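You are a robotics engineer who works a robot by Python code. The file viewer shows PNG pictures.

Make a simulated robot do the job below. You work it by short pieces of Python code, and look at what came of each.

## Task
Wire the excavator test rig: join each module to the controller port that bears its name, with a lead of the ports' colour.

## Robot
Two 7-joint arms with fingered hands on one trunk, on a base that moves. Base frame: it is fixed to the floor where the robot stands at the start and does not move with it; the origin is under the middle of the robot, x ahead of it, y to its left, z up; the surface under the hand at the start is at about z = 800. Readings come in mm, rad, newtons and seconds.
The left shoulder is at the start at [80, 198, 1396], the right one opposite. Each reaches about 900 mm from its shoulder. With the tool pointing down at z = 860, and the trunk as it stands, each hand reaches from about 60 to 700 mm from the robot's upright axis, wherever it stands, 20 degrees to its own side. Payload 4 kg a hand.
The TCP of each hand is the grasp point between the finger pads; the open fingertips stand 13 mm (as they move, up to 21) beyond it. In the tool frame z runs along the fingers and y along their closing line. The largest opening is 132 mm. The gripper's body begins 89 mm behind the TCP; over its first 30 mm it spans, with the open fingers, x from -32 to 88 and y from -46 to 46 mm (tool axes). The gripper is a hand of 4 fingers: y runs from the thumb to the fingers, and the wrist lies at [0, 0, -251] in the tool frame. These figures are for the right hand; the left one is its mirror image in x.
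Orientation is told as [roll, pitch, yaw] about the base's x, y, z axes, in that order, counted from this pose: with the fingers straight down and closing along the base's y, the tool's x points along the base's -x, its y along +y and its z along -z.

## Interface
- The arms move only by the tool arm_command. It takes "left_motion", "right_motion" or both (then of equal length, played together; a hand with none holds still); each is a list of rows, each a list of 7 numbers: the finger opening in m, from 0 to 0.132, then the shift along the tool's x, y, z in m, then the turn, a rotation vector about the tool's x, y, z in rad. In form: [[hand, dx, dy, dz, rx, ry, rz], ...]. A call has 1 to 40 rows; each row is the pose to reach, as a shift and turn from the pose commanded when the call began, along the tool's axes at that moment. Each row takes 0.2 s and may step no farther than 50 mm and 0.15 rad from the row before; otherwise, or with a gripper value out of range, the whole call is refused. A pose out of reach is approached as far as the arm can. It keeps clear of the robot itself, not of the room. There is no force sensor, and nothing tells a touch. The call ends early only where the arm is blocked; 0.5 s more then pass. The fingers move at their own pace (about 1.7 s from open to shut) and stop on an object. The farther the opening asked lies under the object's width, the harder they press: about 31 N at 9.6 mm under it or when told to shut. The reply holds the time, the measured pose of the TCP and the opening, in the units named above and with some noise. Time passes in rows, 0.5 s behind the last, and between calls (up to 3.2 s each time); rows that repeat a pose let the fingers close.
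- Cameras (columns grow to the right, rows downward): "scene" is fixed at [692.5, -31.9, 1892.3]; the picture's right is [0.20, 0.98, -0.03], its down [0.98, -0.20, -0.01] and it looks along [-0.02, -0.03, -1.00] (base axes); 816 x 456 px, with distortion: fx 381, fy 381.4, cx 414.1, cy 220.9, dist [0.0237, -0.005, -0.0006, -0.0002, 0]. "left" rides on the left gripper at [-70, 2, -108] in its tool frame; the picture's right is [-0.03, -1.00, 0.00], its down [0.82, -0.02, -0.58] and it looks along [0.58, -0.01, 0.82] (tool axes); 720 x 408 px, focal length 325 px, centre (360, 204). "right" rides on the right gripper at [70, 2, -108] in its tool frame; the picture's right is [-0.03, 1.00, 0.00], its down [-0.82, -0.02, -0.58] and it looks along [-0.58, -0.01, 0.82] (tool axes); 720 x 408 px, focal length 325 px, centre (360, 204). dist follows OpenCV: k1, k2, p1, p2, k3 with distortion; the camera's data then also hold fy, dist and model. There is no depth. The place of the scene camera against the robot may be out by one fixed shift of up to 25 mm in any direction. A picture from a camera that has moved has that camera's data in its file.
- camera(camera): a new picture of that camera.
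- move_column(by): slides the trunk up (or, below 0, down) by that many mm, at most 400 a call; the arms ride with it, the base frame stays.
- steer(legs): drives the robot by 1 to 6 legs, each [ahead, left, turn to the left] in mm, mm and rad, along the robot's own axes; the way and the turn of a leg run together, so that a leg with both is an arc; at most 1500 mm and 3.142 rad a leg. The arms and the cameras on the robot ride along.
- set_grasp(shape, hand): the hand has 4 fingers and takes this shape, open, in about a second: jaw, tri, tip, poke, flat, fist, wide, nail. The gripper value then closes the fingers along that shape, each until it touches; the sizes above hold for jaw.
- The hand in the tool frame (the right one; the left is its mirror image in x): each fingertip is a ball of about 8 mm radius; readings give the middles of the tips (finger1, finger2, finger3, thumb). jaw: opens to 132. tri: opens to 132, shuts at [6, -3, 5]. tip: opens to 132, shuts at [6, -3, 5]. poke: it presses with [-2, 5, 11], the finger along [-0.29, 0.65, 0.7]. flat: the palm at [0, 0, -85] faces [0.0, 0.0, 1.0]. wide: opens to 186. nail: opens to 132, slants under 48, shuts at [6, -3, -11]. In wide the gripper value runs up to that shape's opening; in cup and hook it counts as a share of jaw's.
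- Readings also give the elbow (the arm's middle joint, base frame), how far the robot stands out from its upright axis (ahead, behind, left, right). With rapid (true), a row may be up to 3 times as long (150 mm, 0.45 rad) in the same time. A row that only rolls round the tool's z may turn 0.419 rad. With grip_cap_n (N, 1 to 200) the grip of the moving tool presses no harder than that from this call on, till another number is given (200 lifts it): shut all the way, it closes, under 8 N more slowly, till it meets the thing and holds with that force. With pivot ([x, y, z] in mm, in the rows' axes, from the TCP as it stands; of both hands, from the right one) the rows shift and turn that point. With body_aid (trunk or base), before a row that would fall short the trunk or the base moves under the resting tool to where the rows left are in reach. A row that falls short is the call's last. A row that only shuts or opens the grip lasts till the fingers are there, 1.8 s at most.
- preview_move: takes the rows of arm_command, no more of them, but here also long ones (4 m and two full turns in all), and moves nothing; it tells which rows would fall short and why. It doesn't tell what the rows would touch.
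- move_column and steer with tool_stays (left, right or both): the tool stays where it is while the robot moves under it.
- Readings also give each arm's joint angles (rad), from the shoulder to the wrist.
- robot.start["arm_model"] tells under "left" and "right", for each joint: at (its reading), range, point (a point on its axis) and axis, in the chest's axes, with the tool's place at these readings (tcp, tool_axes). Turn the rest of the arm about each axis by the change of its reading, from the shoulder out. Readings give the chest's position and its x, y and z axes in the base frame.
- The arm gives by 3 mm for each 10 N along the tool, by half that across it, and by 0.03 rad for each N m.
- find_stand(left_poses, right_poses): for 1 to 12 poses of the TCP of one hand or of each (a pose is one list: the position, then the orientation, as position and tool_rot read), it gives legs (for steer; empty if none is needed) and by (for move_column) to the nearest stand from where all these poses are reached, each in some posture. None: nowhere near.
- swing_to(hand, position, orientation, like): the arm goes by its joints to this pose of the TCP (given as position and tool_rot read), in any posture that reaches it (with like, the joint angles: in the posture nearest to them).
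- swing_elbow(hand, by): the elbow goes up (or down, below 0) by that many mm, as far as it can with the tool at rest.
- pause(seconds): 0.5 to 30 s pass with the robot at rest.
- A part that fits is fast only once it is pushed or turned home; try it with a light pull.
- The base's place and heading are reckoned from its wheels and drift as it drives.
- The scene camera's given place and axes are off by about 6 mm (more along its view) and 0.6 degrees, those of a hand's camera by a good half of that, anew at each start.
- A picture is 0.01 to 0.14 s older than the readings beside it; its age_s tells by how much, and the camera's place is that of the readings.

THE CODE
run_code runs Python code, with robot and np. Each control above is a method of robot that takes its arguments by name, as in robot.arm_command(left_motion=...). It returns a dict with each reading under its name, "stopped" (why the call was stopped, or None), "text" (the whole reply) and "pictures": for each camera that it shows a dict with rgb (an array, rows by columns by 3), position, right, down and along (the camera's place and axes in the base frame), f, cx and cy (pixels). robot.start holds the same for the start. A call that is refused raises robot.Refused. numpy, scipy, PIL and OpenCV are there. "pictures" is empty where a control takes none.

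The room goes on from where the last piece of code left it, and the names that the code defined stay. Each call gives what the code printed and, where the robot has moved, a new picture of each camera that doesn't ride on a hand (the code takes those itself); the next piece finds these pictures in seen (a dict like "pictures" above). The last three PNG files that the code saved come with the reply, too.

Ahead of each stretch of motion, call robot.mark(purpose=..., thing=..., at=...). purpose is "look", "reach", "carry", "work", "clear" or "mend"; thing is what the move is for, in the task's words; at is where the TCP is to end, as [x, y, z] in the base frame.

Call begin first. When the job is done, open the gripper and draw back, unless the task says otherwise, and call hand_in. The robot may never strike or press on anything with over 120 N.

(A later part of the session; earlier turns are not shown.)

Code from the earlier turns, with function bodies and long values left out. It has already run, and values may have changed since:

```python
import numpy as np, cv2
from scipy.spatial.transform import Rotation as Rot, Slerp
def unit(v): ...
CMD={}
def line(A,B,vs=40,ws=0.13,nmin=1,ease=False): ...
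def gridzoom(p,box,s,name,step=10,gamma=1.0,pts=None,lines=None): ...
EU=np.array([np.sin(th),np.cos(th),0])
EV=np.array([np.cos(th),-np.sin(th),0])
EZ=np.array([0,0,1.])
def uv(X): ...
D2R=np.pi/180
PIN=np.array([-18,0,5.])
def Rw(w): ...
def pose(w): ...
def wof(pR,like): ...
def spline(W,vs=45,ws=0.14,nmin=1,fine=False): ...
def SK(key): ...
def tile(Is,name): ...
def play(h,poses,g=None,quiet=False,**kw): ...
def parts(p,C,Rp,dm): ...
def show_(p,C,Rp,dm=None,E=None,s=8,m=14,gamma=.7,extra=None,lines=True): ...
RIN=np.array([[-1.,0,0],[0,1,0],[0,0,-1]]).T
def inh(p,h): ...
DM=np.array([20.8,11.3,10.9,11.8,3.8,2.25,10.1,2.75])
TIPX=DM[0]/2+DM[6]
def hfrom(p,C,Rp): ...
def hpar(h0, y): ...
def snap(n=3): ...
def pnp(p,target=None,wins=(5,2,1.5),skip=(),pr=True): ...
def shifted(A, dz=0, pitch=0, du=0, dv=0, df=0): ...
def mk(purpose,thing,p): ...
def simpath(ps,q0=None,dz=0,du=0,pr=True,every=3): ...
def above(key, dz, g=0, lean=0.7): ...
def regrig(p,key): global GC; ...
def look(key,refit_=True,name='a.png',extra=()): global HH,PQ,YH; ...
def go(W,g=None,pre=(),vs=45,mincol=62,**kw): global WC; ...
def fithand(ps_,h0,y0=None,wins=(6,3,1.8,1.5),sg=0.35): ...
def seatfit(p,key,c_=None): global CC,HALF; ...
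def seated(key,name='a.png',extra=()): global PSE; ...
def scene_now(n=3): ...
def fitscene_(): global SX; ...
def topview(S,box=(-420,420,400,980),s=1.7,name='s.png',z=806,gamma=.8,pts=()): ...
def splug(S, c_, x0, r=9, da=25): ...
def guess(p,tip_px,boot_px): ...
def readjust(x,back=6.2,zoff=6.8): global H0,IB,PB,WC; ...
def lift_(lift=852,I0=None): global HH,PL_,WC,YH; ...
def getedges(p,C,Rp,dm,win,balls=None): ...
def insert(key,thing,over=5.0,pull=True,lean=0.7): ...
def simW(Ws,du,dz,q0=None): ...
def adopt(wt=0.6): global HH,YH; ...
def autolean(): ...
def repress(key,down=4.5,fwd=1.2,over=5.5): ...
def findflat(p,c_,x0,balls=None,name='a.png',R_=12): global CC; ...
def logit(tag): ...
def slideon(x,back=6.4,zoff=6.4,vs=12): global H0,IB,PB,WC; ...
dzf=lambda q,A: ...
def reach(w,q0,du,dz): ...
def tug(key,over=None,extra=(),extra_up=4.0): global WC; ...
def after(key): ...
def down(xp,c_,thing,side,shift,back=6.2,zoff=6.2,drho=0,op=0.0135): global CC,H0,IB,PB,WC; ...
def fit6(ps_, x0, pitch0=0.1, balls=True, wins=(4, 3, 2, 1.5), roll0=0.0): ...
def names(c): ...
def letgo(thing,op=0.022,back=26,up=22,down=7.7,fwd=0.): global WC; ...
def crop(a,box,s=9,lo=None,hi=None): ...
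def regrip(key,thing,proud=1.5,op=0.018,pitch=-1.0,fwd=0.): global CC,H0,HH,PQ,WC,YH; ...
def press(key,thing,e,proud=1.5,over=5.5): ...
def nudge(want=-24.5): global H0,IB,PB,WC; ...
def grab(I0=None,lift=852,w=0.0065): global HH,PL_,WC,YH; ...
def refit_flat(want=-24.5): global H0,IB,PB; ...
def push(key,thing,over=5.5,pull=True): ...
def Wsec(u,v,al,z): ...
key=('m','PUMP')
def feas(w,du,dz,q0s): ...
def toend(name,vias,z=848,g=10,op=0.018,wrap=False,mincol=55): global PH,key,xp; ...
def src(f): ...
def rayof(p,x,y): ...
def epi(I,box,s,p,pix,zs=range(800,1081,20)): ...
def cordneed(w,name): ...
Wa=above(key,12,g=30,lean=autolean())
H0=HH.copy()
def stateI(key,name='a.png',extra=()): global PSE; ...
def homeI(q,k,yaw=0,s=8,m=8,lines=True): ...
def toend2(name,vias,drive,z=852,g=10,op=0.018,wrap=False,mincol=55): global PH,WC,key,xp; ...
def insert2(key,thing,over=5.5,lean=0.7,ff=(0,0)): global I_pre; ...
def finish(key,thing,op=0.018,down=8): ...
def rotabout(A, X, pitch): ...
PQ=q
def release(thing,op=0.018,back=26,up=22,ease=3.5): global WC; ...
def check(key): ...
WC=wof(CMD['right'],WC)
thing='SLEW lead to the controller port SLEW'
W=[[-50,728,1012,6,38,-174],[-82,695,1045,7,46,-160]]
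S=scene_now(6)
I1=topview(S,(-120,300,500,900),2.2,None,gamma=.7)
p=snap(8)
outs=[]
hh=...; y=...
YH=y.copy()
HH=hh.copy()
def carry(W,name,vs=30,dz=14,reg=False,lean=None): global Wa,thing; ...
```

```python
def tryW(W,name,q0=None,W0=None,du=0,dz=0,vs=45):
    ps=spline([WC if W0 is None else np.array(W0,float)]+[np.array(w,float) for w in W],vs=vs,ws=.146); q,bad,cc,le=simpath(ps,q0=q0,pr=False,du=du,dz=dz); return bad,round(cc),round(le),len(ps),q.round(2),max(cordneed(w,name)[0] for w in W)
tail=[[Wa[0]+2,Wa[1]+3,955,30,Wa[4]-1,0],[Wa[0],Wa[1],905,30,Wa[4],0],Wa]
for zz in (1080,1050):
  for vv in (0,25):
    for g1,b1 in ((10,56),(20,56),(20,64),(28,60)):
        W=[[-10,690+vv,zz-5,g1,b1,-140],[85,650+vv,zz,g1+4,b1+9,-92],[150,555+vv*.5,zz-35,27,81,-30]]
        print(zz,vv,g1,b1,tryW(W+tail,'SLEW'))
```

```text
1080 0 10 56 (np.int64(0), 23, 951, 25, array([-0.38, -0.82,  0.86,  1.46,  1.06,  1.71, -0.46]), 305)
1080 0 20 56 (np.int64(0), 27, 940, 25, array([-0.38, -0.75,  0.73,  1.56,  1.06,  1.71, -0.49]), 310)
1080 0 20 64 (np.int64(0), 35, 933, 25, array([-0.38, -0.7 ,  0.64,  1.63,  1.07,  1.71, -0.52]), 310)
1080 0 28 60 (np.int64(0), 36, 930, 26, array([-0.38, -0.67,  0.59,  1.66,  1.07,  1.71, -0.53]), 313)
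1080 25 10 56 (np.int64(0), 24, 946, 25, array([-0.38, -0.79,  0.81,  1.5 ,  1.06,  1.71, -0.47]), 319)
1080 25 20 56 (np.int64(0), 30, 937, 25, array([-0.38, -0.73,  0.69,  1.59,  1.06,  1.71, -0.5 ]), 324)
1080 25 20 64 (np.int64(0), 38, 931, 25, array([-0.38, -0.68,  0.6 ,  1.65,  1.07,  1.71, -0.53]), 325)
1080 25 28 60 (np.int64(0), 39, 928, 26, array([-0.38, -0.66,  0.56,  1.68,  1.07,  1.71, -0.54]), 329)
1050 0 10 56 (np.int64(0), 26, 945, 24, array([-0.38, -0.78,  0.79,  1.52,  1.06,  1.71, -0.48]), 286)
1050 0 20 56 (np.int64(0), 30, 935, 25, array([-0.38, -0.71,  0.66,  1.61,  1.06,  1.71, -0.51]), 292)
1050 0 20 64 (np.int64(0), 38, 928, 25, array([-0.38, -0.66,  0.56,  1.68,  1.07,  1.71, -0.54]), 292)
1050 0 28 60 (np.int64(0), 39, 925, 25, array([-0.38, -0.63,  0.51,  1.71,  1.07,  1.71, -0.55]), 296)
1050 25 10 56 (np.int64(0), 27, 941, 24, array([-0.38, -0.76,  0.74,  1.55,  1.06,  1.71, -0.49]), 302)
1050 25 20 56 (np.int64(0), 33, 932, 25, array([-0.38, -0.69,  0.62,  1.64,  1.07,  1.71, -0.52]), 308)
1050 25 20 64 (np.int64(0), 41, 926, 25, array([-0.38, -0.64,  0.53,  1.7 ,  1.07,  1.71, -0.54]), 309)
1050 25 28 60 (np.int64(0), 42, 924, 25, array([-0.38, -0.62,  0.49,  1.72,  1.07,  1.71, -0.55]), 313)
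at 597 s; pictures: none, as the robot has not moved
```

```python
for uu in (0,35,70):
  for zz in (1070,1040):
    for g1,b1 in ((20,60),(30,60),(22,70)):
        W=[[-5+uu*.3,712,zz,g1,b1,-142],[100+uu*.8,665,zz,g1+2,b1+8,-95],[160+uu*.7,560,zz-30,27,82,-30]]
        print(uu,zz,g1,b1,tryW(W+tail,'SLEW'))
W=[[5,712,1040,30,60,-142],[128,665,1040,32,68,-95],[185,560,1010,27,82,-30]]; simpath(spline([WC]+[np.array(w,float) for w in W+tail],vs=45,ws=.146),every=2);
```

```text
0 1070 20 60 (np.int64(0), 38, 936, 25, array([-0.38, -0.72,  0.68,  1.6 ,  1.06,  1.71, -0.51]), 315)
0 1070 30 60 (np.int64(0), 43, 928, 26, array([-0.38, -0.66,  0.57,  1.67,  1.07,  1.71, -0.53]), 320)
0 1070 22 70 (np.int64(0), 50, 922, 26, array([-0.38, -0.64,  0.52,  1.7 ,  1.07,  1.71, -0.54]), 317)
0 1040 20 60 (np.int64(0), 41, 931, 25, array([-0.38, -0.68,  0.6 ,  1.65,  1.07,  1.71, -0.53]), 299)
0 1040 30 60 (np.int64(0), 45, 924, 26, array([-0.38, -0.63,  0.5 ,  1.72,  1.07,  1.71, -0.55]), 305)
0 1040 22 70 (np.int64(0), 52, 918, 25, array([-0.38, -0.6 ,  0.45,  1.75,  1.07,  1.71, -0.56]), 302)
35 1070 20 60 (np.int64(0), 47, 938, 25, array([-0.38, -0.73,  0.7 ,  1.58,  1.06,  1.71, -0.5 ]), 310)
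35 1070 30 60 (np.int64(0), 52, 930, 26, array([-0.38, -0.68,  0.59,  1.66,  1.07,  1.71, -0.53]), 315)
35 1070 22 70 (np.int64(0), 60, 922, 26, array([-0.38, -0.65,  0.54,  1.69,  1.07,  1.71, -0.54]), 312)
35 1040 20 60 (np.int64(0), 50, 933, 25, array([-0.38, -0.69,  0.63,  1.63,  1.07,  1.71, -0.52]), 293)
35 1040 30 60 (np.int64(0), 54, 926, 26, array([-0.38, -0.64,  0.53,  1.7 ,  1.07,  1.71, -0.54]), 299)
35 1040 22 70 (np.int64(0), 62, 917, 25, array([-0.38, -0.61,  0.47,  1.74,  1.07,  1.71, -0.55]), 296)
70 1070 20 60 (np.int64(0), 57, 939, 25, array([-0.38, -0.74,  0.72,  1.57,  1.06,  1.71, -0.5 ]), 316)
70 1070 30 60 (np.int64(0), 62, 932, 26, array([-0.38, -0.69,  0.62,  1.64,  1.07,  1.71, -0.52]), 316)
70 1070 22 70 (np.int64(0), 69, 922, 26, array([-0.38, -0.65,  0.55,  1.68,  1.07,  1.71, -0.54]), 316)
70 1040 20 60 (np.int64(0), 60, 934, 25, array([-0.38, -0.7 ,  0.65,  1.62,  1.07,  1.71, -0.52]), 289)
70 1040 30 60 (np.int64(0), 64, 927, 26, array([-0.38, -0.65,  0.55,  1.69,  1.07,  1.71, -0.54]), 294)
70 1040 22 70 (np.int64(0), 73, 916, 25, array([-0.38, -0.62,  0.48,  1.73,  1.07,  1.71, -0.55]), 291)
0 [ 1.19 -0.67  1.1   2.17  2.2   2.22  0.52] dq 0.08 col 93 elb [-185.  327.  962.] wr [-115.  502. 1204.] 
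2 [ 1.26 -0.59  0.92  2.24  2.52  2.    0.41] dq 0.16 col 103 elb [-187.  322.  945.] wr [-127.  509. 1181.] 
4 [ 1.26 -0.54  0.8   2.26  2.76  1.8   0.26] dq 0.10 col 106 elb [-187.  319.  934.] wr [-125.  519. 1159.] 
6 [ 1.07 -0.52  0.75  2.24  2.69  1.64  0.17] dq 0.10 col 92 elb [-189.  320.  930.] wr [ -86.  512. 1146.] 
8 [ 0.88 -0.51  0.75  2.2   2.56  1.56  0.05] dq 0.09 col 80 elb [-189.  323.  930.] wr [ -48.  497. 1141.] 
10 [ 0.72 -0.51  0.76  2.17  2.43  1.51 -0.1 ] dq 0.08 col 70 elb [-189.  325.  931.] wr [ -18.  477. 1136.] 
12 [ 0.58 -0.53  0.76  2.15  2.29  1.44 -0.23] dq 0.08 col 61 elb [-194.  322.  931.] wr [   4.  453. 1126.] 
14 [ 0.41 -0.54  0.75  2.11  2.08  1.39 -0.32] dq 0.11 col 55 elb [-200.  322.  931.] wr [  28.  422. 1111.] 
16 [ 0.24 -0.55  0.74  2.05  1.85  1.39 -0.41] dq 0.12 col 55 elb [-206.  323.  930.] wr [  49.  387. 1091.] 
18 [ 0.08 -0.57  0.73  1.99  1.62  1.43 -0.52] dq 0.11 col 59 elb [-213.  326.  930.] wr [  61.  350. 1067.] 
20 [-0.08 -0.63  0.73  1.96  1.42  1.51 -0.67] dq 0.10 col 68 elb [-231.  332.  932.] wr [  55.  309. 1043.] 
22 [-0.3  -0.71  0.7   1.92  1.2   1.66 -0.82] dq 0.12 col 87 elb [-255.  350.  936.] wr [  31.  262. 1006.] 
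24 [-0.38 -0.66  0.56  1.75  1.08  1.71 -0.6 ] dq 0.13 col 96 elb [-263.  360.  928.] wr [ 22. 247. 915.] 
25 [-0.38 -0.64  0.53  1.7   1.07  1.71 -0.54] dq 0.06 col 96 elb [-262.  359.  926.] wr [ 22. 247. 895.]
at 597 s; pictures: none, as the robot has not moved
```

```python
e=carry([[10,712,1060,22,70,-142],[140,665,1060,24,78,-95],[192,560,1030,27,83,-30]],'SLEW',reg=True,lean=17)
```

```text
0 64 920 [304, 291, 299, 257, 223, 209] [150.284 468.589 872.91   30.     89.03    0.   ]
t 602.9 pinch [148.6 469.  871.1] err [-1.7  0.4 -1.8] [-0.003  0.002  0.002] q [-0.391, -0.637, 0.518, 1.702, 1.056, 1.728, -0.541] zc 1231.3 p1 [ 11.5   4.8 -10.8   5.8] p2 [ 6.  -5.5]
rig moved [-3.  0.] GC [-0.192 -1.151 -0.001]
pnp d [-0.03 -0.03  1.35] rot [0.001 0.003 0.   ] {'mLAMP': (33, np.float64(-0.05)), 'mLEFT': (32, np.float64(-0.08)), 'cPUMP': (48, np.float64(-0.2)), 'cSLEW': (47, np.float64(-0.21)), 'cRIGHT': (25, np.float64(-0.12))} med 0.08
refit [-0.46 -0.75 -0.21] [ -0.4 -15.8   6. ] tip moves [ 0.19 -0.32  0.07]
tip-socket [ 0.69 -0.77 13.56] axis [ -7.6 -15. ]
at 603 s; pictures: scene, a.png
```

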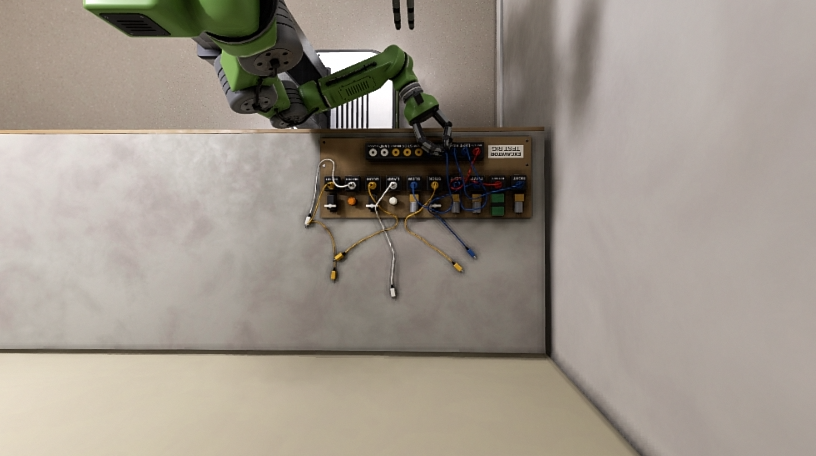

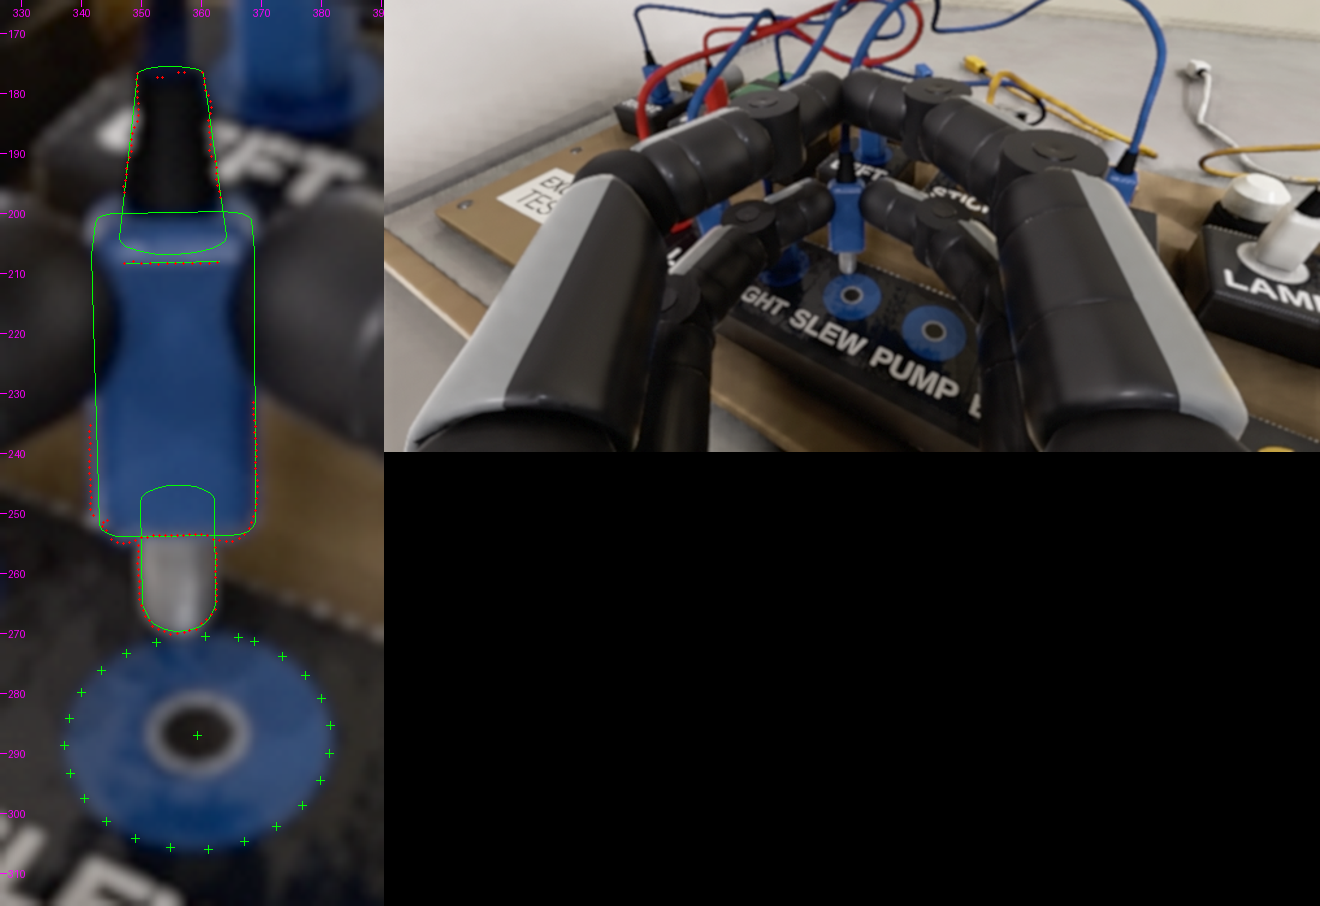

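```python
adopt(0.5)
def tippose(q,hh,X,g,b,rho=0.):
    R=Rw(np.array([0,0,0,g,b,rho])); t=hh[:3]+Rot.from_rotvec(hh[3:]).as_matrix()@RIN[:,0]*TIPX; pT,RT=q['tool']; pc,Rc=q['cmd']
    return X-R@t+(pc-pT),Rc@RT.T@R
f_=EU*np.sin(36*D2R)+EV*np.cos(36*D2R)
for rho in (-1,0,1):
    R=Rw(np.array([0,0,0,36,92.5,rho])); a=R@Rot.from_rotvec(HH[3:]).as_matrix()@RIN[:,0]; print(rho,np.degrees(a@f_),np.degrees(a@np.cross(f_,EZ)))
rho=min((-1.5,-1,-.5,0,.5,1,1.5),key=lambda r:abs(Rw(np.array([0,0,0,36,92.5,r]))@Rot.from_rotvec(HH[3:]).as_matrix()@RIN[:,0]@np.cross(f_,EZ)))
B=tippose(PQ,HH,SK(key)+EZ*2.0+f_*0.2,36,92.5,rho)
play('right',line(CMD['right'],B,vs=7,ws=0.04),0.002,grip_cap_n=12); e=look(key)
```

```text
-1 -13.29245761537862 -2.118501743127648
0 -13.291210662196319 -1.1572591183830807
1 -13.29069565764138 -0.1956639813004339
t 604.3 pinch [147.6 467.6 860.3] err [-1.9 -0.2 -1.2] [-0.002  0.002  0.001] q [-0.375, -0.682, 0.463, 1.7, 1.035, 1.569, -0.38] zc 1231.3 p1 [ 11.5   4.8 -10.8   5.8] p2 [ 6.  -5.5]
pnp d [ 0.28 -0.12  1.28] rot [0.001 0.004 0.001] {'mLAMP': (18, np.float64(-0.11)), 'mSLEW': (15, np.float64(-0.04)), 'mLEFT': (26, np.float64(-0.06)), 'mRIGHT': (19, np.float64(-0.04)), 'cPUMP': (48, np.float64(-0.19)), 'cSLEW': (42, np.float64(-0.19)), 'cLEFT': (21, np.float64(-0.06))} med 0.11
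refit [-0.29 -0.86 -0.27] [ -0.  -14.7   5.4] tip moves [0.17 0.14 0.45]
tip-socket [ 0.26 -0.61  2.52] axis [ -7.8 -10.9]
at 604 s; pictures: scene, a.png
```

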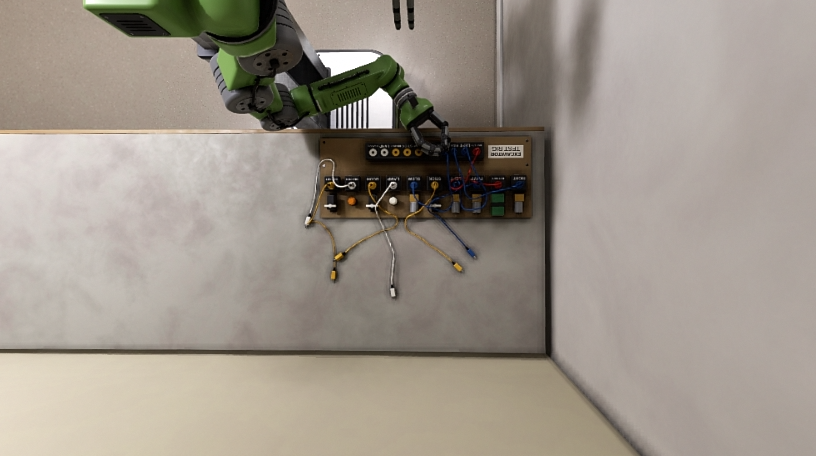

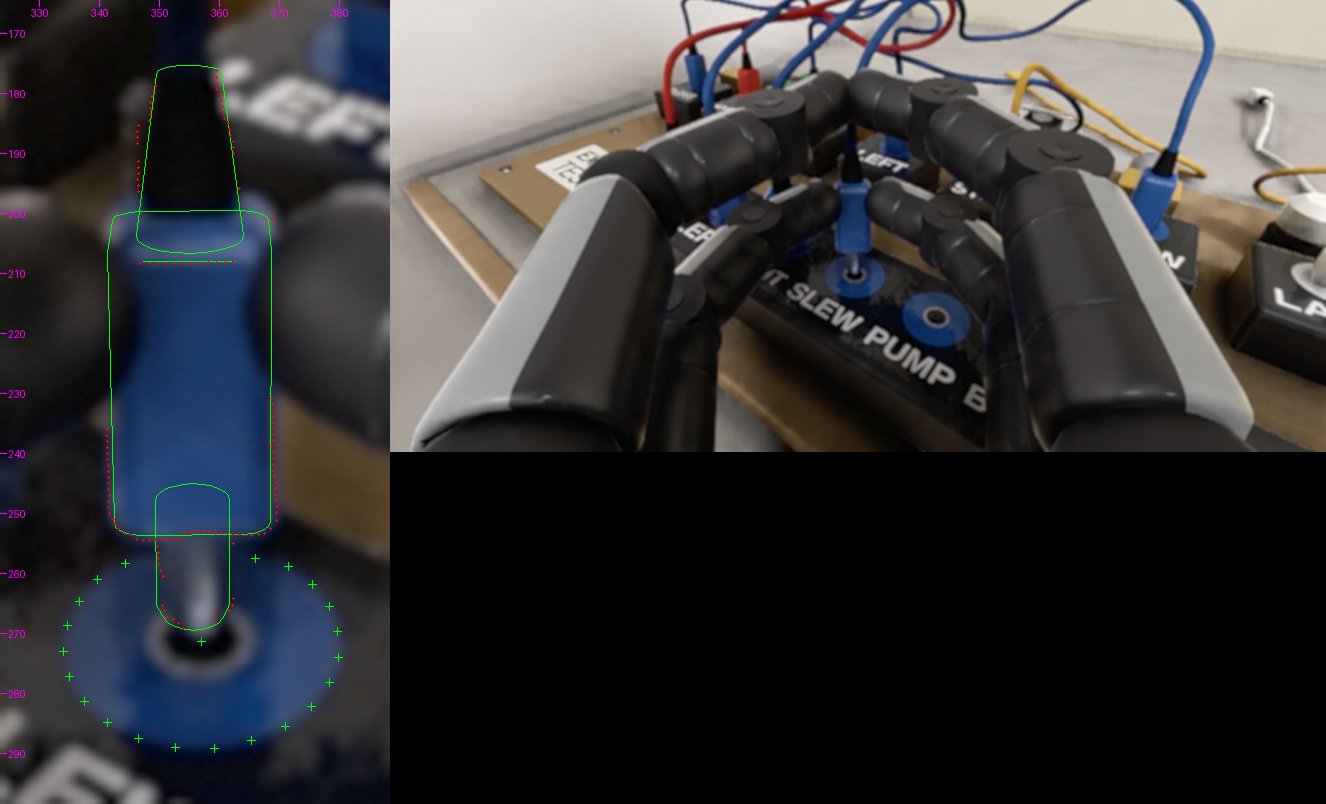

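```python
ps=[]
for tau,d,b,g in ((13.3,-0.2,92.5,36),(13.3,2.3,92.5,36),(10.5,3.0,91.7,35.5),(7,3.6,90.6,34.5),(3.3,4.0,89.3,33.3),(-0.5,4.3,88,32)):
    y=YH.copy(); y[4]=((90-b)-tau)*D2R; hh=hpar(H0,y); f_=EU*np.sin(g*D2R)+EV*np.cos(g*D2R)
    ps.append(tippose(PQ,hh,SK(key)-EZ*d-f_*np.tan(tau*D2R)*max(d,0)/2,g,b,rho)); print(uv(ps[-1][0]+ps[-1][1]@PIN).round(1))
mk('work',thing,ps[-1][0]); play('right',ps,0.002,grip_cap_n=12)
YH=y; HH=hh; HALF=key; e=look(key); HALF=None
```

```text
[149.1 468.4 859.2]
[149.  468.2 856.7]
[148.2 467.1 856.2]
[147.3 465.9 855.6]
[146.4 464.6 855.2]
[145.6 463.2 854.8]
t 605.7 pinch [144.1 463.3 855.5] err [-1.7 -0.   0.7] [0.004 0.009 0.01 ] q [-0.414, -0.656, 0.494, 1.695, 1.07, 1.703, -0.494] zc 1231.3 p1 [ 11.5   4.8 -12.3   5. ] p2 [ 6.  -5.5]
pnp d [0.18 0.22 0.89] rot [ 0.     0.005 -0.002] {'mLAMP': (24, np.float64(-0.01)), 'mSLEW': (17, np.float64(-0.12)), 'mBATTERY': (29, np.float64(-0.04)), 'cBUCKET': (16, np.float64(-0.09)), 'cPUMP': (32, np.float64(-0.19)), 'cSLEW': (52, np.float64(-0.24)), 'cLEFT': (17, np.float64(-0.06))} med 0.09
refit [ 0.07 -0.7   0.04] [0.4 5.9 5.9] tip moves [0.9  0.09 1.76]
tip-socket [ 0.54  0.58 -2.76] axis [1.1 0.3]
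at 606 s; pictures: scene, a.png
```

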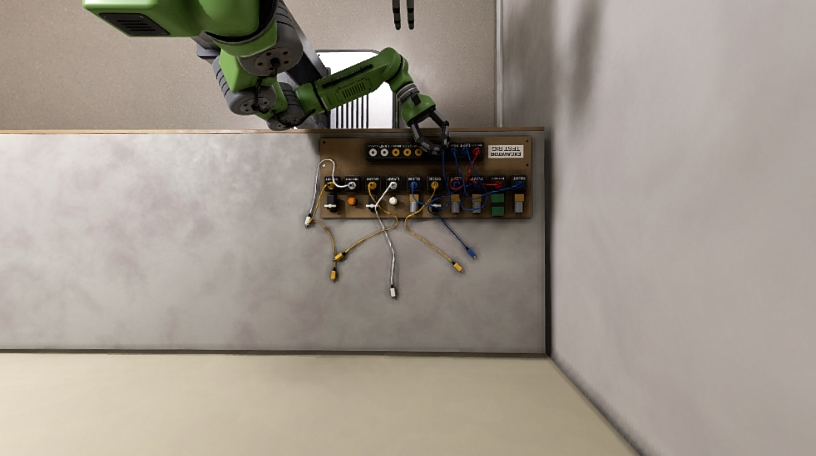

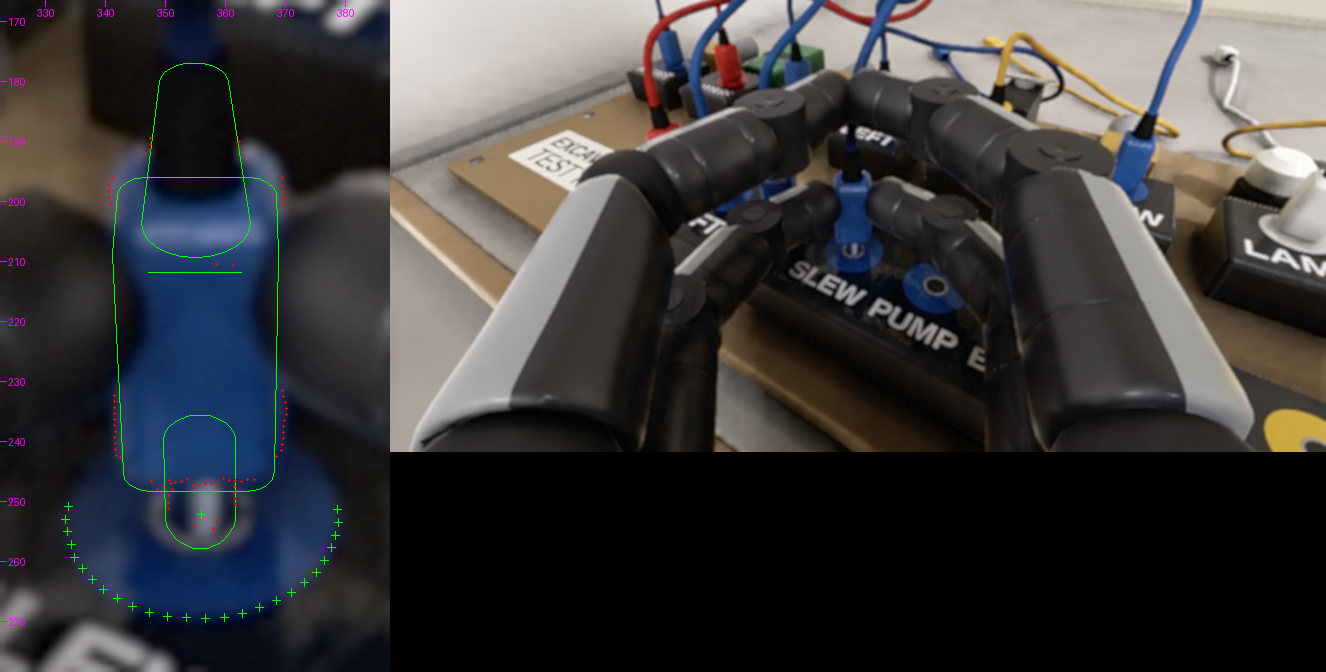

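```python
p=snap(8); q=pnp(p,key,pr=False); pT,RT=q['tool']
def inhole(q,key,d,tau,lat=0):
    RT=q['tool'][1]; f=unit([RT[0,2],RT[1,2],0]); yv=unit(RT[:,1]*[1,1,0]); a=unit(-EZ-f*np.tan(tau*D2R)+yv*np.tan(lat*D2R)); y2=unit(yv-a*(yv@a)); Rs=np.stack([a,y2,np.cross(a,y2)],1)
    return SK(key)-EZ*min(d,4)/2-a*(TIPX-d+min(d,4)/2),Rs
def feats(q,C,Rs):
    body,boot,pin,ed=parts(q,C,Rs,DM); return np.array([body[:,1].min(),ed[:,1].mean(),body[:,1].max(),boot[:,1].min()])
for d in (1,2,3,4):
    for tau in (0,2,4,6,8):
        C,Rs=inhole(q,key,d,tau); print(d,tau,feats(q,C,Rs).round(1),(RT.T@(C-pT)).round(1))
gridzoom(p,(330,160,385,275),8,'a.png',step=5,gamma=.55)
```

```text
1 0 [193.1 208.7 246.4 173.4] [-22.   -0.9   7.3]
1 2 [192.1 206.7 245.5 171.7] [-22.   -0.9   8. ]
1 4 [191.2 204.9 244.7 170.2] [-22.1  -0.9   8.7]
1 6 [190.4 203.1 243.9 168.8] [-22.1  -0.9   9.4]
1 8 [189.6 201.4 243.1 167.5] [-22.2  -0.9  10. ]
2 0 [195.  210.7 248.  175.6] [-23.   -0.9   7.3]
2 2 [194.  208.7 247.2 173.9] [-23.   -0.9   8. ]
2 4 [193.1 206.9 246.4 172.4] [-23.1  -0.9   8.6]
2 6 [192.3 205.2 245.6 171. ] [-23.1  -0.9   9.3]
2 8 [191.6 203.5 244.8 169.7] [-23.2  -0.9  10. ]
3 0 [196.9 212.6 249.6 177.7] [-24.   -0.9   7.3]
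3 2 [195.9 210.7 248.9 176. ] [-24.   -0.9   8. ]
3 4 [195.  208.9 248.1 174.5] [-24.1  -0.9   8.6]
3 6 [194.2 207.2 247.3 173.1] [-24.1  -0.9   9.3]
3 8 [193.5 205.5 246.6 171.9] [-24.2  -0.9  10. ]
4 0 [198.8 214.5 251.3 179.8] [-25.   -0.9   7.3]
4 2 [197.8 212.7 250.5 178.1] [-25.   -0.9   8. ]
4 4 [196.9 210.9 249.7 176.6] [-25.1  -0.9   8.6]
4 6 [196.1 209.2 249.  175.2] [-25.1  -0.9   9.3]
4 8 [195.5 207.5 248.3 174. ] [-25.2  -0.9   9.9]
at 606 s; pictures: a.png
```

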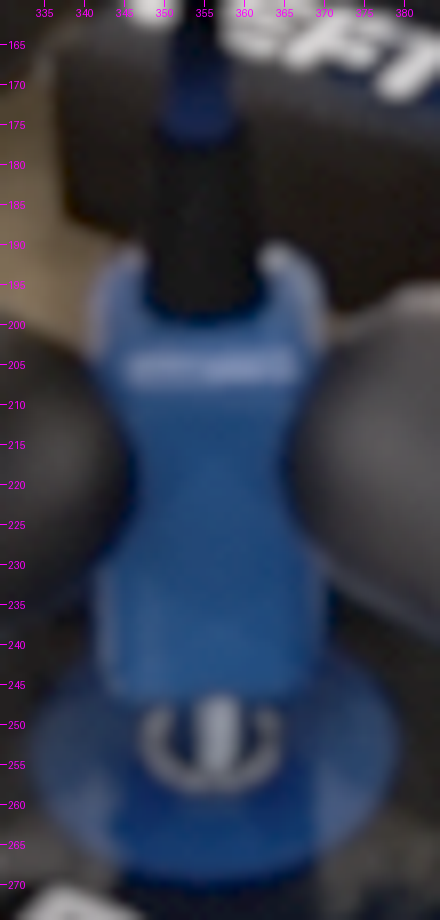

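```python
PQ=q; C,Rs=inhole(q,key,2,5); hh0=hfrom(q,C,Rs); print(hh0[:3].round(1),np.degrees(hh0[3:]).round(1)); H0=hh0.copy()
b0=dzf(q,q['cmd'])-0.1; qq=dict(q); pT,RT=q['tool']; qq['tool']=(pT-EZ*b0,RT)   # take the load's give out of the offset
ps=[]
for tau,d,b in ((3,2.6,88.8),(1.2,3.6,89.3),(0,5.0,89.5)):
    y=np.zeros(6); y[4]=((90-b)-tau)*D2R-hh0[4]; hh=hpar(H0,y); f_=EU*np.sin(32*D2R)+EV*np.cos(32*D2R)
    ps.append(tippose(qq,hh,SK(key)-EZ*(d+1.0)-f_*np.tan(tau*D2R)*d/2,32,b,rho)); print(uv(ps[-1][0]+ps[-1][1]@PIN).round(1))
play('right',ps,0.002,grip_cap_n=18); YH=y; HH=hh
p=snap(8); q=pnp(p,key,pr=False); pT,RT=q['tool']; print('give',dzf(q,q['cmd']),uv(pT+RT@PIN-SK(key)))
for d in (3,4,5,6):
    for tau in (-2,0,2,4):
        C,Rs=inhole(q,key,d,tau); print(d,tau,(feats(q,C,Rs)+[-1.5,-1,0,6.5]).round(1),(RT.T@(C-pT)).round(1))
tile([gridzoom(p,(330,160,385,275),8,None,step=5,gamma=.55),homeI(q,key,32,s=8,m=14)],'a.png')
```

```text
[-23.1  -0.9   9. ] [ 0.  -3.4  0.5]
[145.4 462.3 854.5]
[145.  461.7 853.4]
[144.7 461.3 852. ]
t 606.6 pinch [143.6 460.9 855.1] err [-1.2 -0.4  3.1] [-0.004  0.005  0.008] q [-0.428, -0.642, 0.489, 1.674, 1.038, 1.735, -0.501] zc 1231.9 p1 [ 10.2   5.3 -10.9   5.1] p2 [ 6.  -5.5]
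give 2.8440357946039967 [-2.699 -3.617 22.082]
3 -2 [190.6 206.8 244.5 179.4] [-22.5  -0.5   8.9]
3 0 [189.6 204.9 243.7 177.7] [-22.5  -0.5   9.5]
3 2 [188.7 203.1 242.9 176.2] [-22.5  -0.5  10.2]
3 4 [187.9 201.4 242.2 174.8] [-22.5  -0.5  10.9]
4 -2 [192.5 208.8 246.1 181.5] [-23.5  -0.5   8.9]
4 0 [191.5 206.9 245.3 179.9] [-23.5  -0.5   9.6]
4 2 [190.6 205.1 244.6 178.3] [-23.5  -0.5  10.2]
4 4 [189.9 203.4 243.9 176.9] [-23.5  -0.5  10.9]
5 -2 [194.4 210.7 247.7 183.6] [-24.5  -0.5   9. ]
5 0 [193.4 208.8 247.  182. ] [-24.5  -0.5   9.6]
5 2 [192.6 207.1 246.3 180.5] [-24.5  -0.5  10.2]
5 4 [191.8 205.4 245.6 179.1] [-24.5  -0.5  10.8]
6 -2 [196.2 212.6 249.3 185.7] [-25.5  -0.5   9. ]
6 0 [195.3 210.8 248.6 184.1] [-25.5  -0.5   9.6]
6 2 [194.5 209.1 248.  182.6] [-25.5  -0.5  10.2]
6 4 [193.8 207.4 247.3 181.3] [-25.5  -0.5  10.7]
at 607 s; pictures: scene, a.png
```

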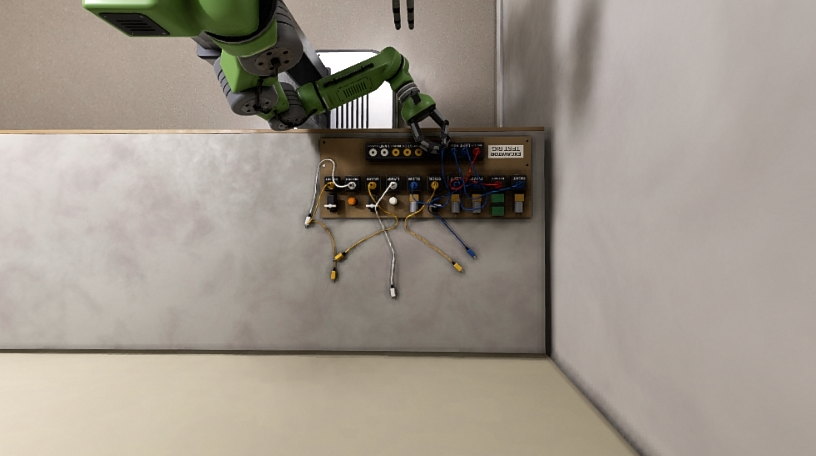

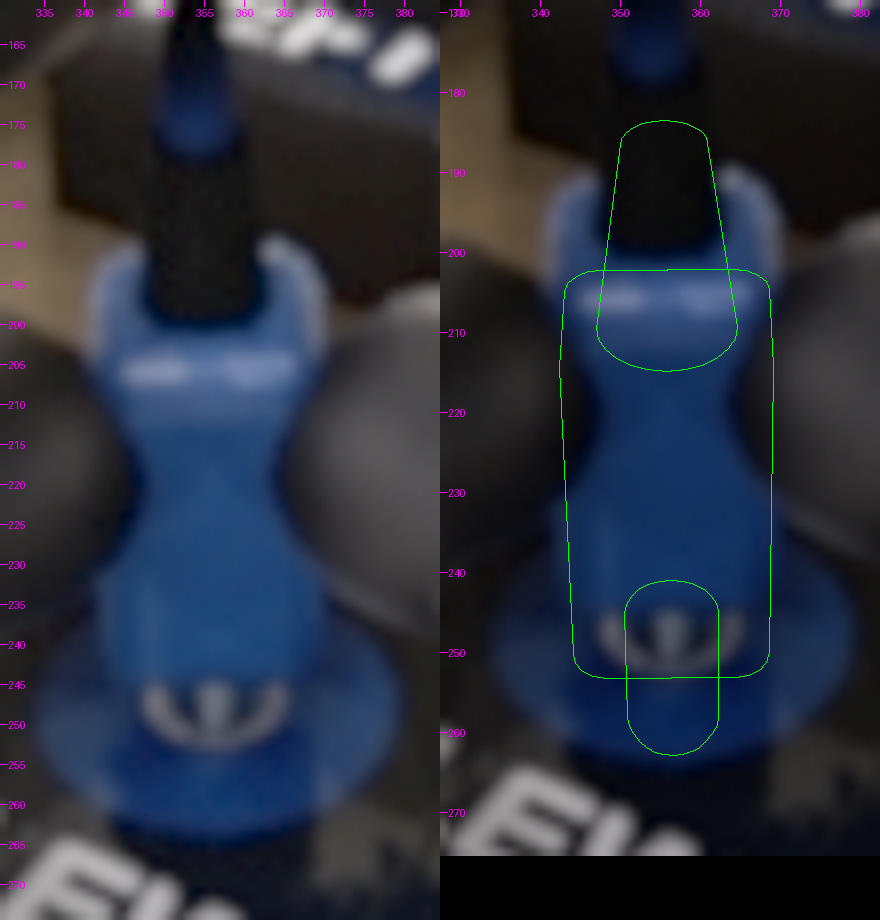

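```python
C,Rs=inhole(q,key,3.4,0); HH=hfrom(q,C,Rs); H0=HH.copy(); YH=np.zeros(6); print(HH)
A=CMD['right']; mk('work',thing,shifted(A,-8.2)[0])
ps=[shifted(A,0.3,0,df=0.7)]+[shifted(A,-dz_,pp,df=ff) for dz_,pp,ff in((1.2,.2,1.0),(2.8,.4,1.1),(4.4,.6,1.1),(5.8,.8,1.2),(7.1,1.0,1.6),(8.3,1.1,1.9))]
play('right',ps,0.002,grip_cap_n=200); co=stateI(key)
```

```text
[-22.919  -0.496   9.554   0.      0.012   0.02 ]
t 608.4 pinch [143.8 461.4 847.7] err [-2.2 -1.6  4. ] [0.002 0.014 0.007] q [-0.419, -0.637, 0.483, 1.663, 1.058, 1.717, -0.489] zc 1232.7 p1 [  9.7   3.4 -10.    2.9] p2 [ 6. -4.]
tip if no slip [ 0.52  0.25 -9.23] centre off [ 0.67  0.43 -0.33] pinch off [-2.01 -3.13 16.3 ]  boot -0.01 front 1.55
at 608 s; pictures: scene, a.png
```

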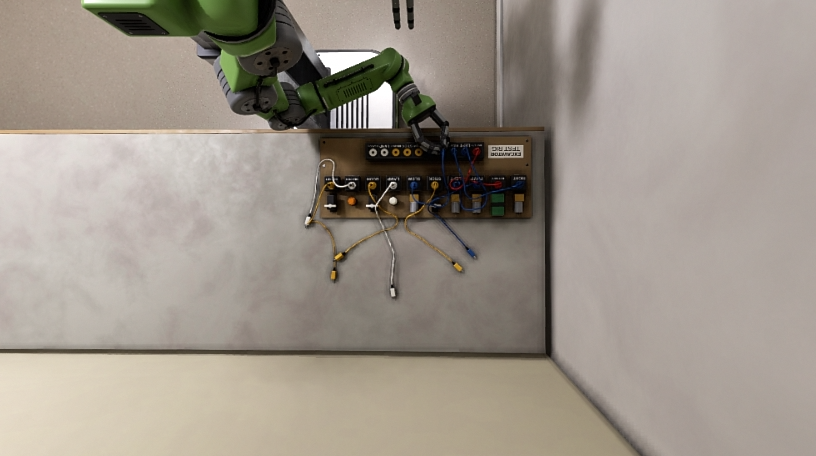

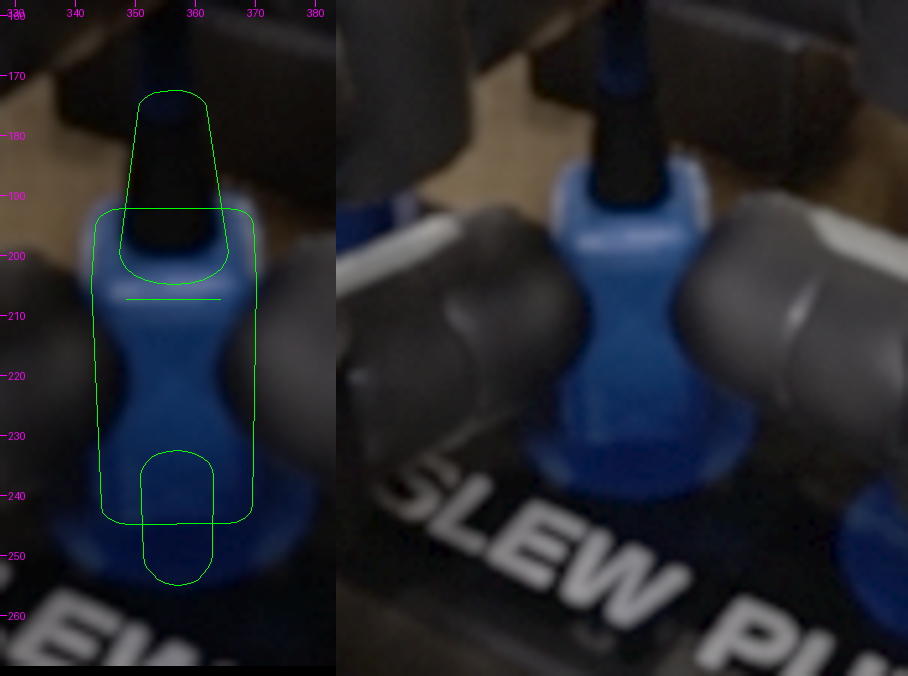

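```python
def tug2(key,b,fw=1.5,extra_up=3.2):
    global WC,TUG
    A=CMD['right']; q0=seatfit(PSE,key)[0]; g0=dzf(q0,A)-b; d=float(np.clip(g0,2,9)); z0=(q0['tool'][0]+q0['tool'][1]@PIN)[2]; I0=homeI(q0,key,30,s=6,m=10)
    play('right',[shifted(A,x,df=-fw*t) for x,t in ((d*.6,.6),(d+1.2,1),(d+extra_up,1))],0.002,grip_cap_n=12)
    p=snap(5); q=seatfit(p,key)[0]; g1=dzf(q,CMD['right'])-b; rise=(q['tool'][0]+q['tool'][1]@PIN)[2]-z0
    print('push gave %.1f, pull gives %.1f, hand rose %.1f'%(g0,g1,rise)); WC=wof(CMD['right'],WC); TUG=[I0,homeI(q,key,30,s=6,m=10)]; tile(TUG,'a.png'); return g1,rise
g1,rise=tug2(key,0.1,fw=1.9)
```

```text
t 609.5 pinch [143.1 461.5 850.3] err [-1.7  0.2 -1.9] [0.001 0.003 0.004] q [-0.426, -0.651, 0.492, 1.682, 1.066, 1.726, -0.511] zc 1231.7 p1 [ 11.1   4.8 -11.    5.6] p2 [ 6. -5.]
push gave 5.3, pull gives -1.4, hand rose 1.8
at 609 s; pictures: scene, a.png
```

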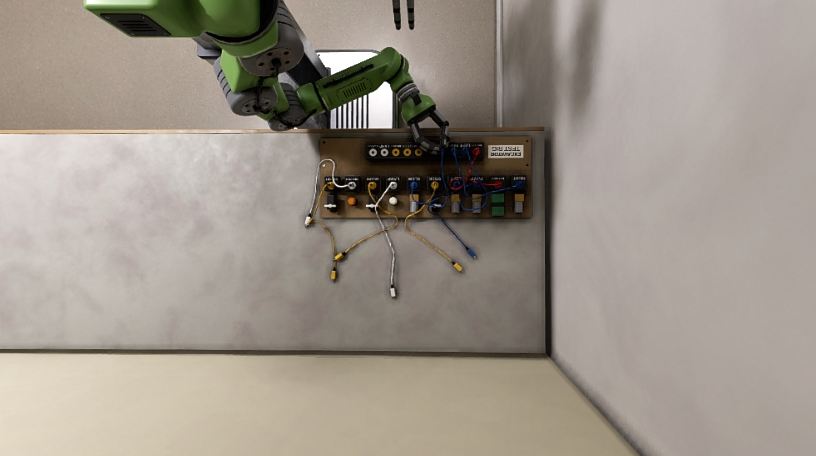

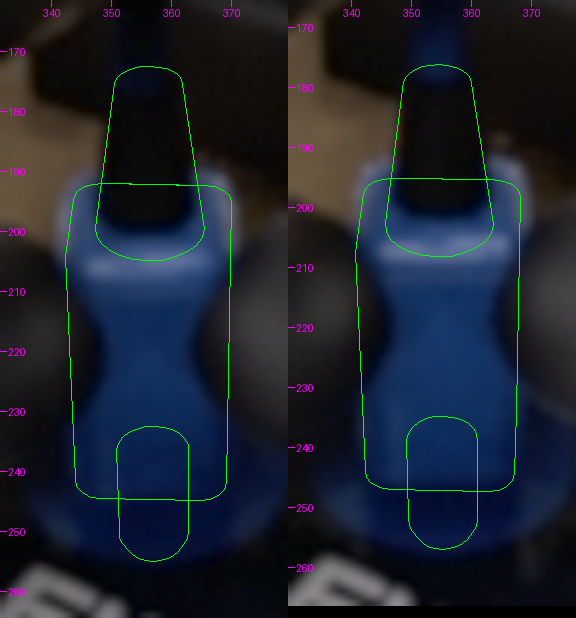

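```python
def reseat(thing,down=7.8,fw=1.4,op=0.018):
    global WC
    A=CMD['right']; play('right',[shifted(A,-down*.55,df=fw*.3),shifted(A,-down,df=fw)],0.002,quiet=True,grip_cap_n=200)
    N=shifted(CMD['right'],3.2,df=-fw*.7); E=shifted(N,22,1.5,df=-26); mk('clear',thing,E[0])
    play('right',[N],op,quiet=True,grip_cap_n=200)
    play('right',[shifted(N,5.5,.5,df=-10.4),E],op); WC=wof(E,[0,0,0,0,90,0])
reseat(thing,fw=1.6); S=check(key)
```

```text
t 612.0 pinch [130.7 439.3 866.6] err [-0.6 -0.3 -3. ] [0.004 0.003 0.006] q [-0.545, -0.693, 0.539, 1.74, 1.023, 1.89, -0.648] zc 1231.3 p1 [ 17.1   5.3 -16.5   4.6] p2 [ 16.7 -17.3]
free plug: boot 0.29 front 1.75
at 612 s; pictures: scene, a.png, s.png
```

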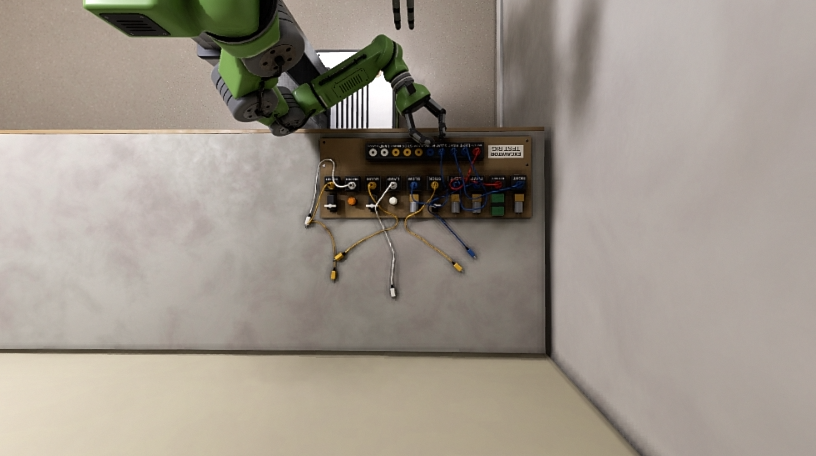

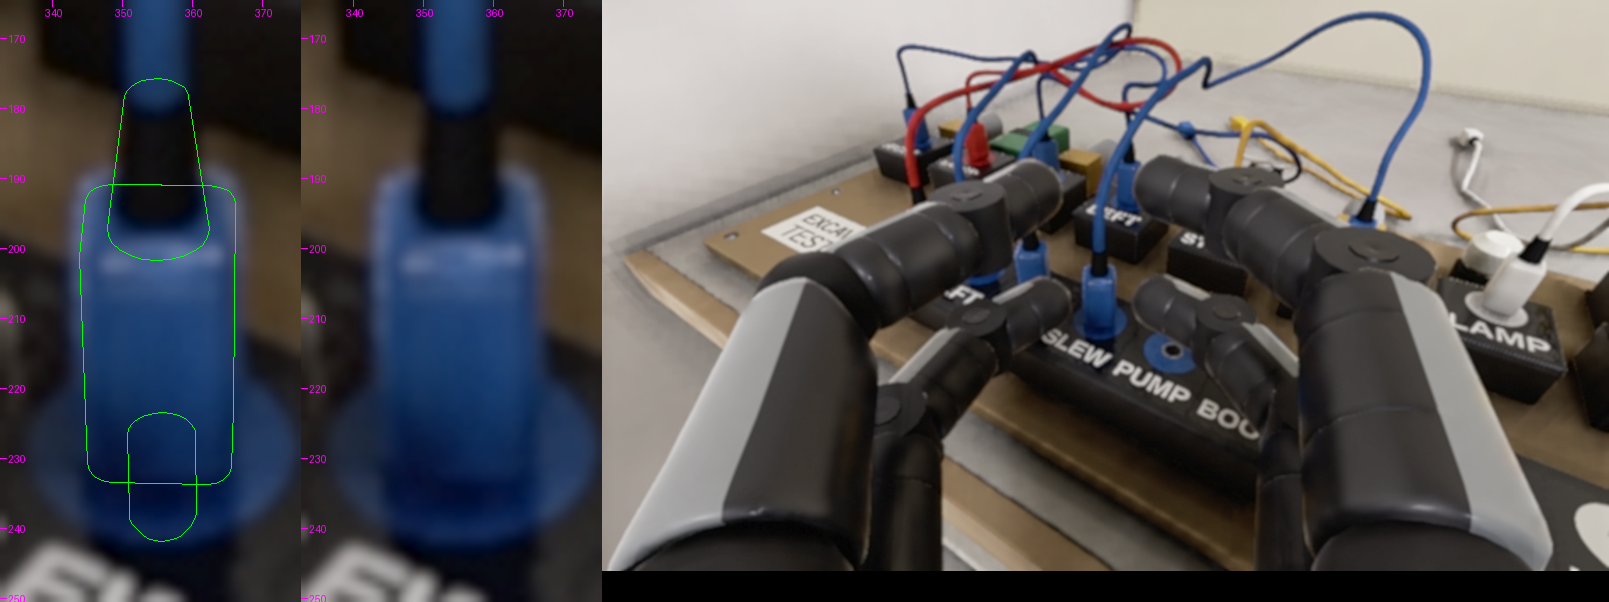

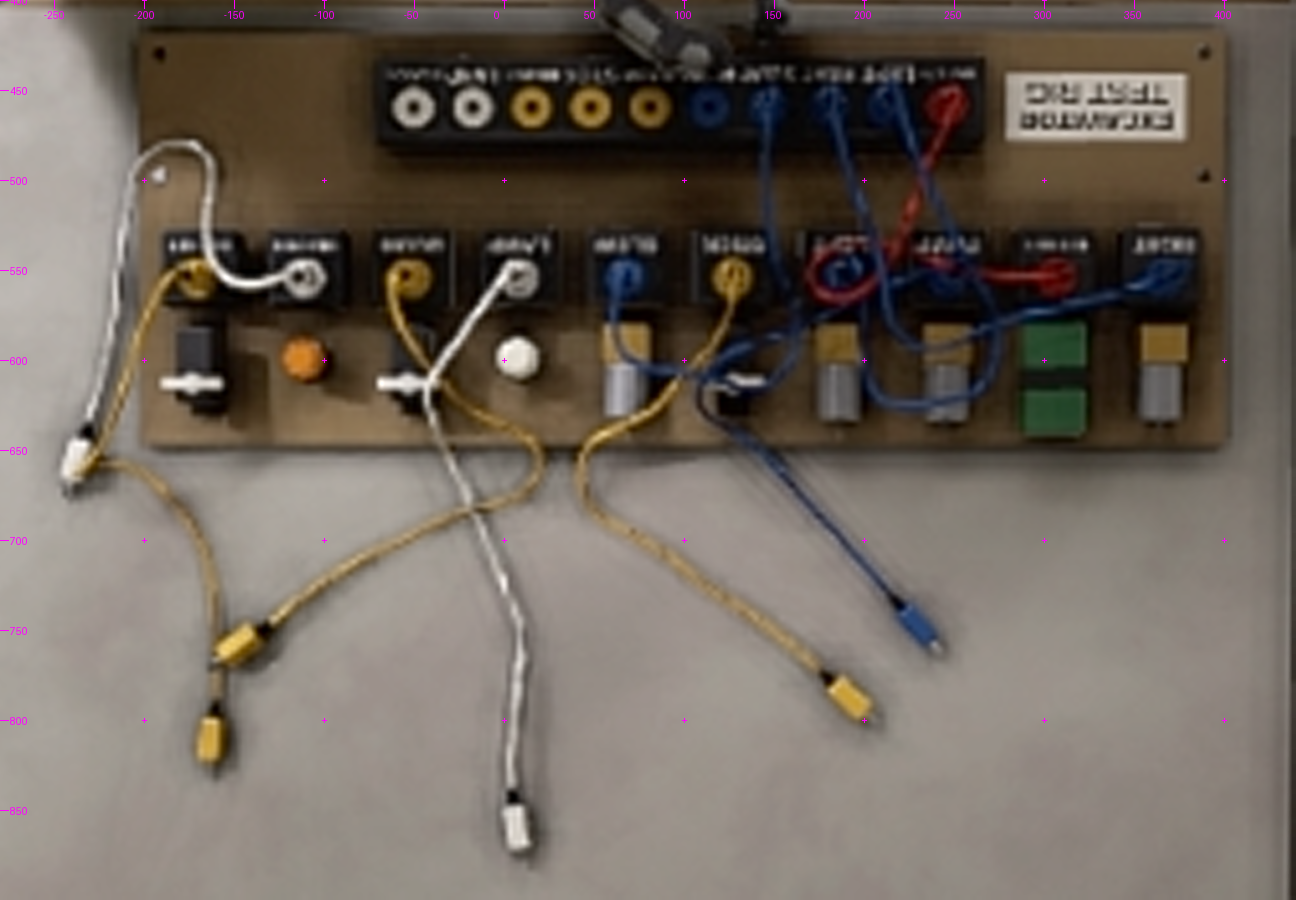

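```python
p=snap(8); q=pnp(p,key,pr=False)
pix=[((a-602)/1.4,b/1.4) for a,b in [(1215,132),(1270,133),(1298,152),(1292,174),(1207,60),(1375,15),(1425,60)]]
box=(40,260,480,700); I=topview(S,box,3.8,None,gamma=.6); epi(I,box,3.8,q,pix,zs=range(820,961,20))
tile([I,gridzoom(p,(360,0,620,180),4,None,step=0,gamma=.6)],'a.png')
```

```text
at 612 s; pictures: a.png
```

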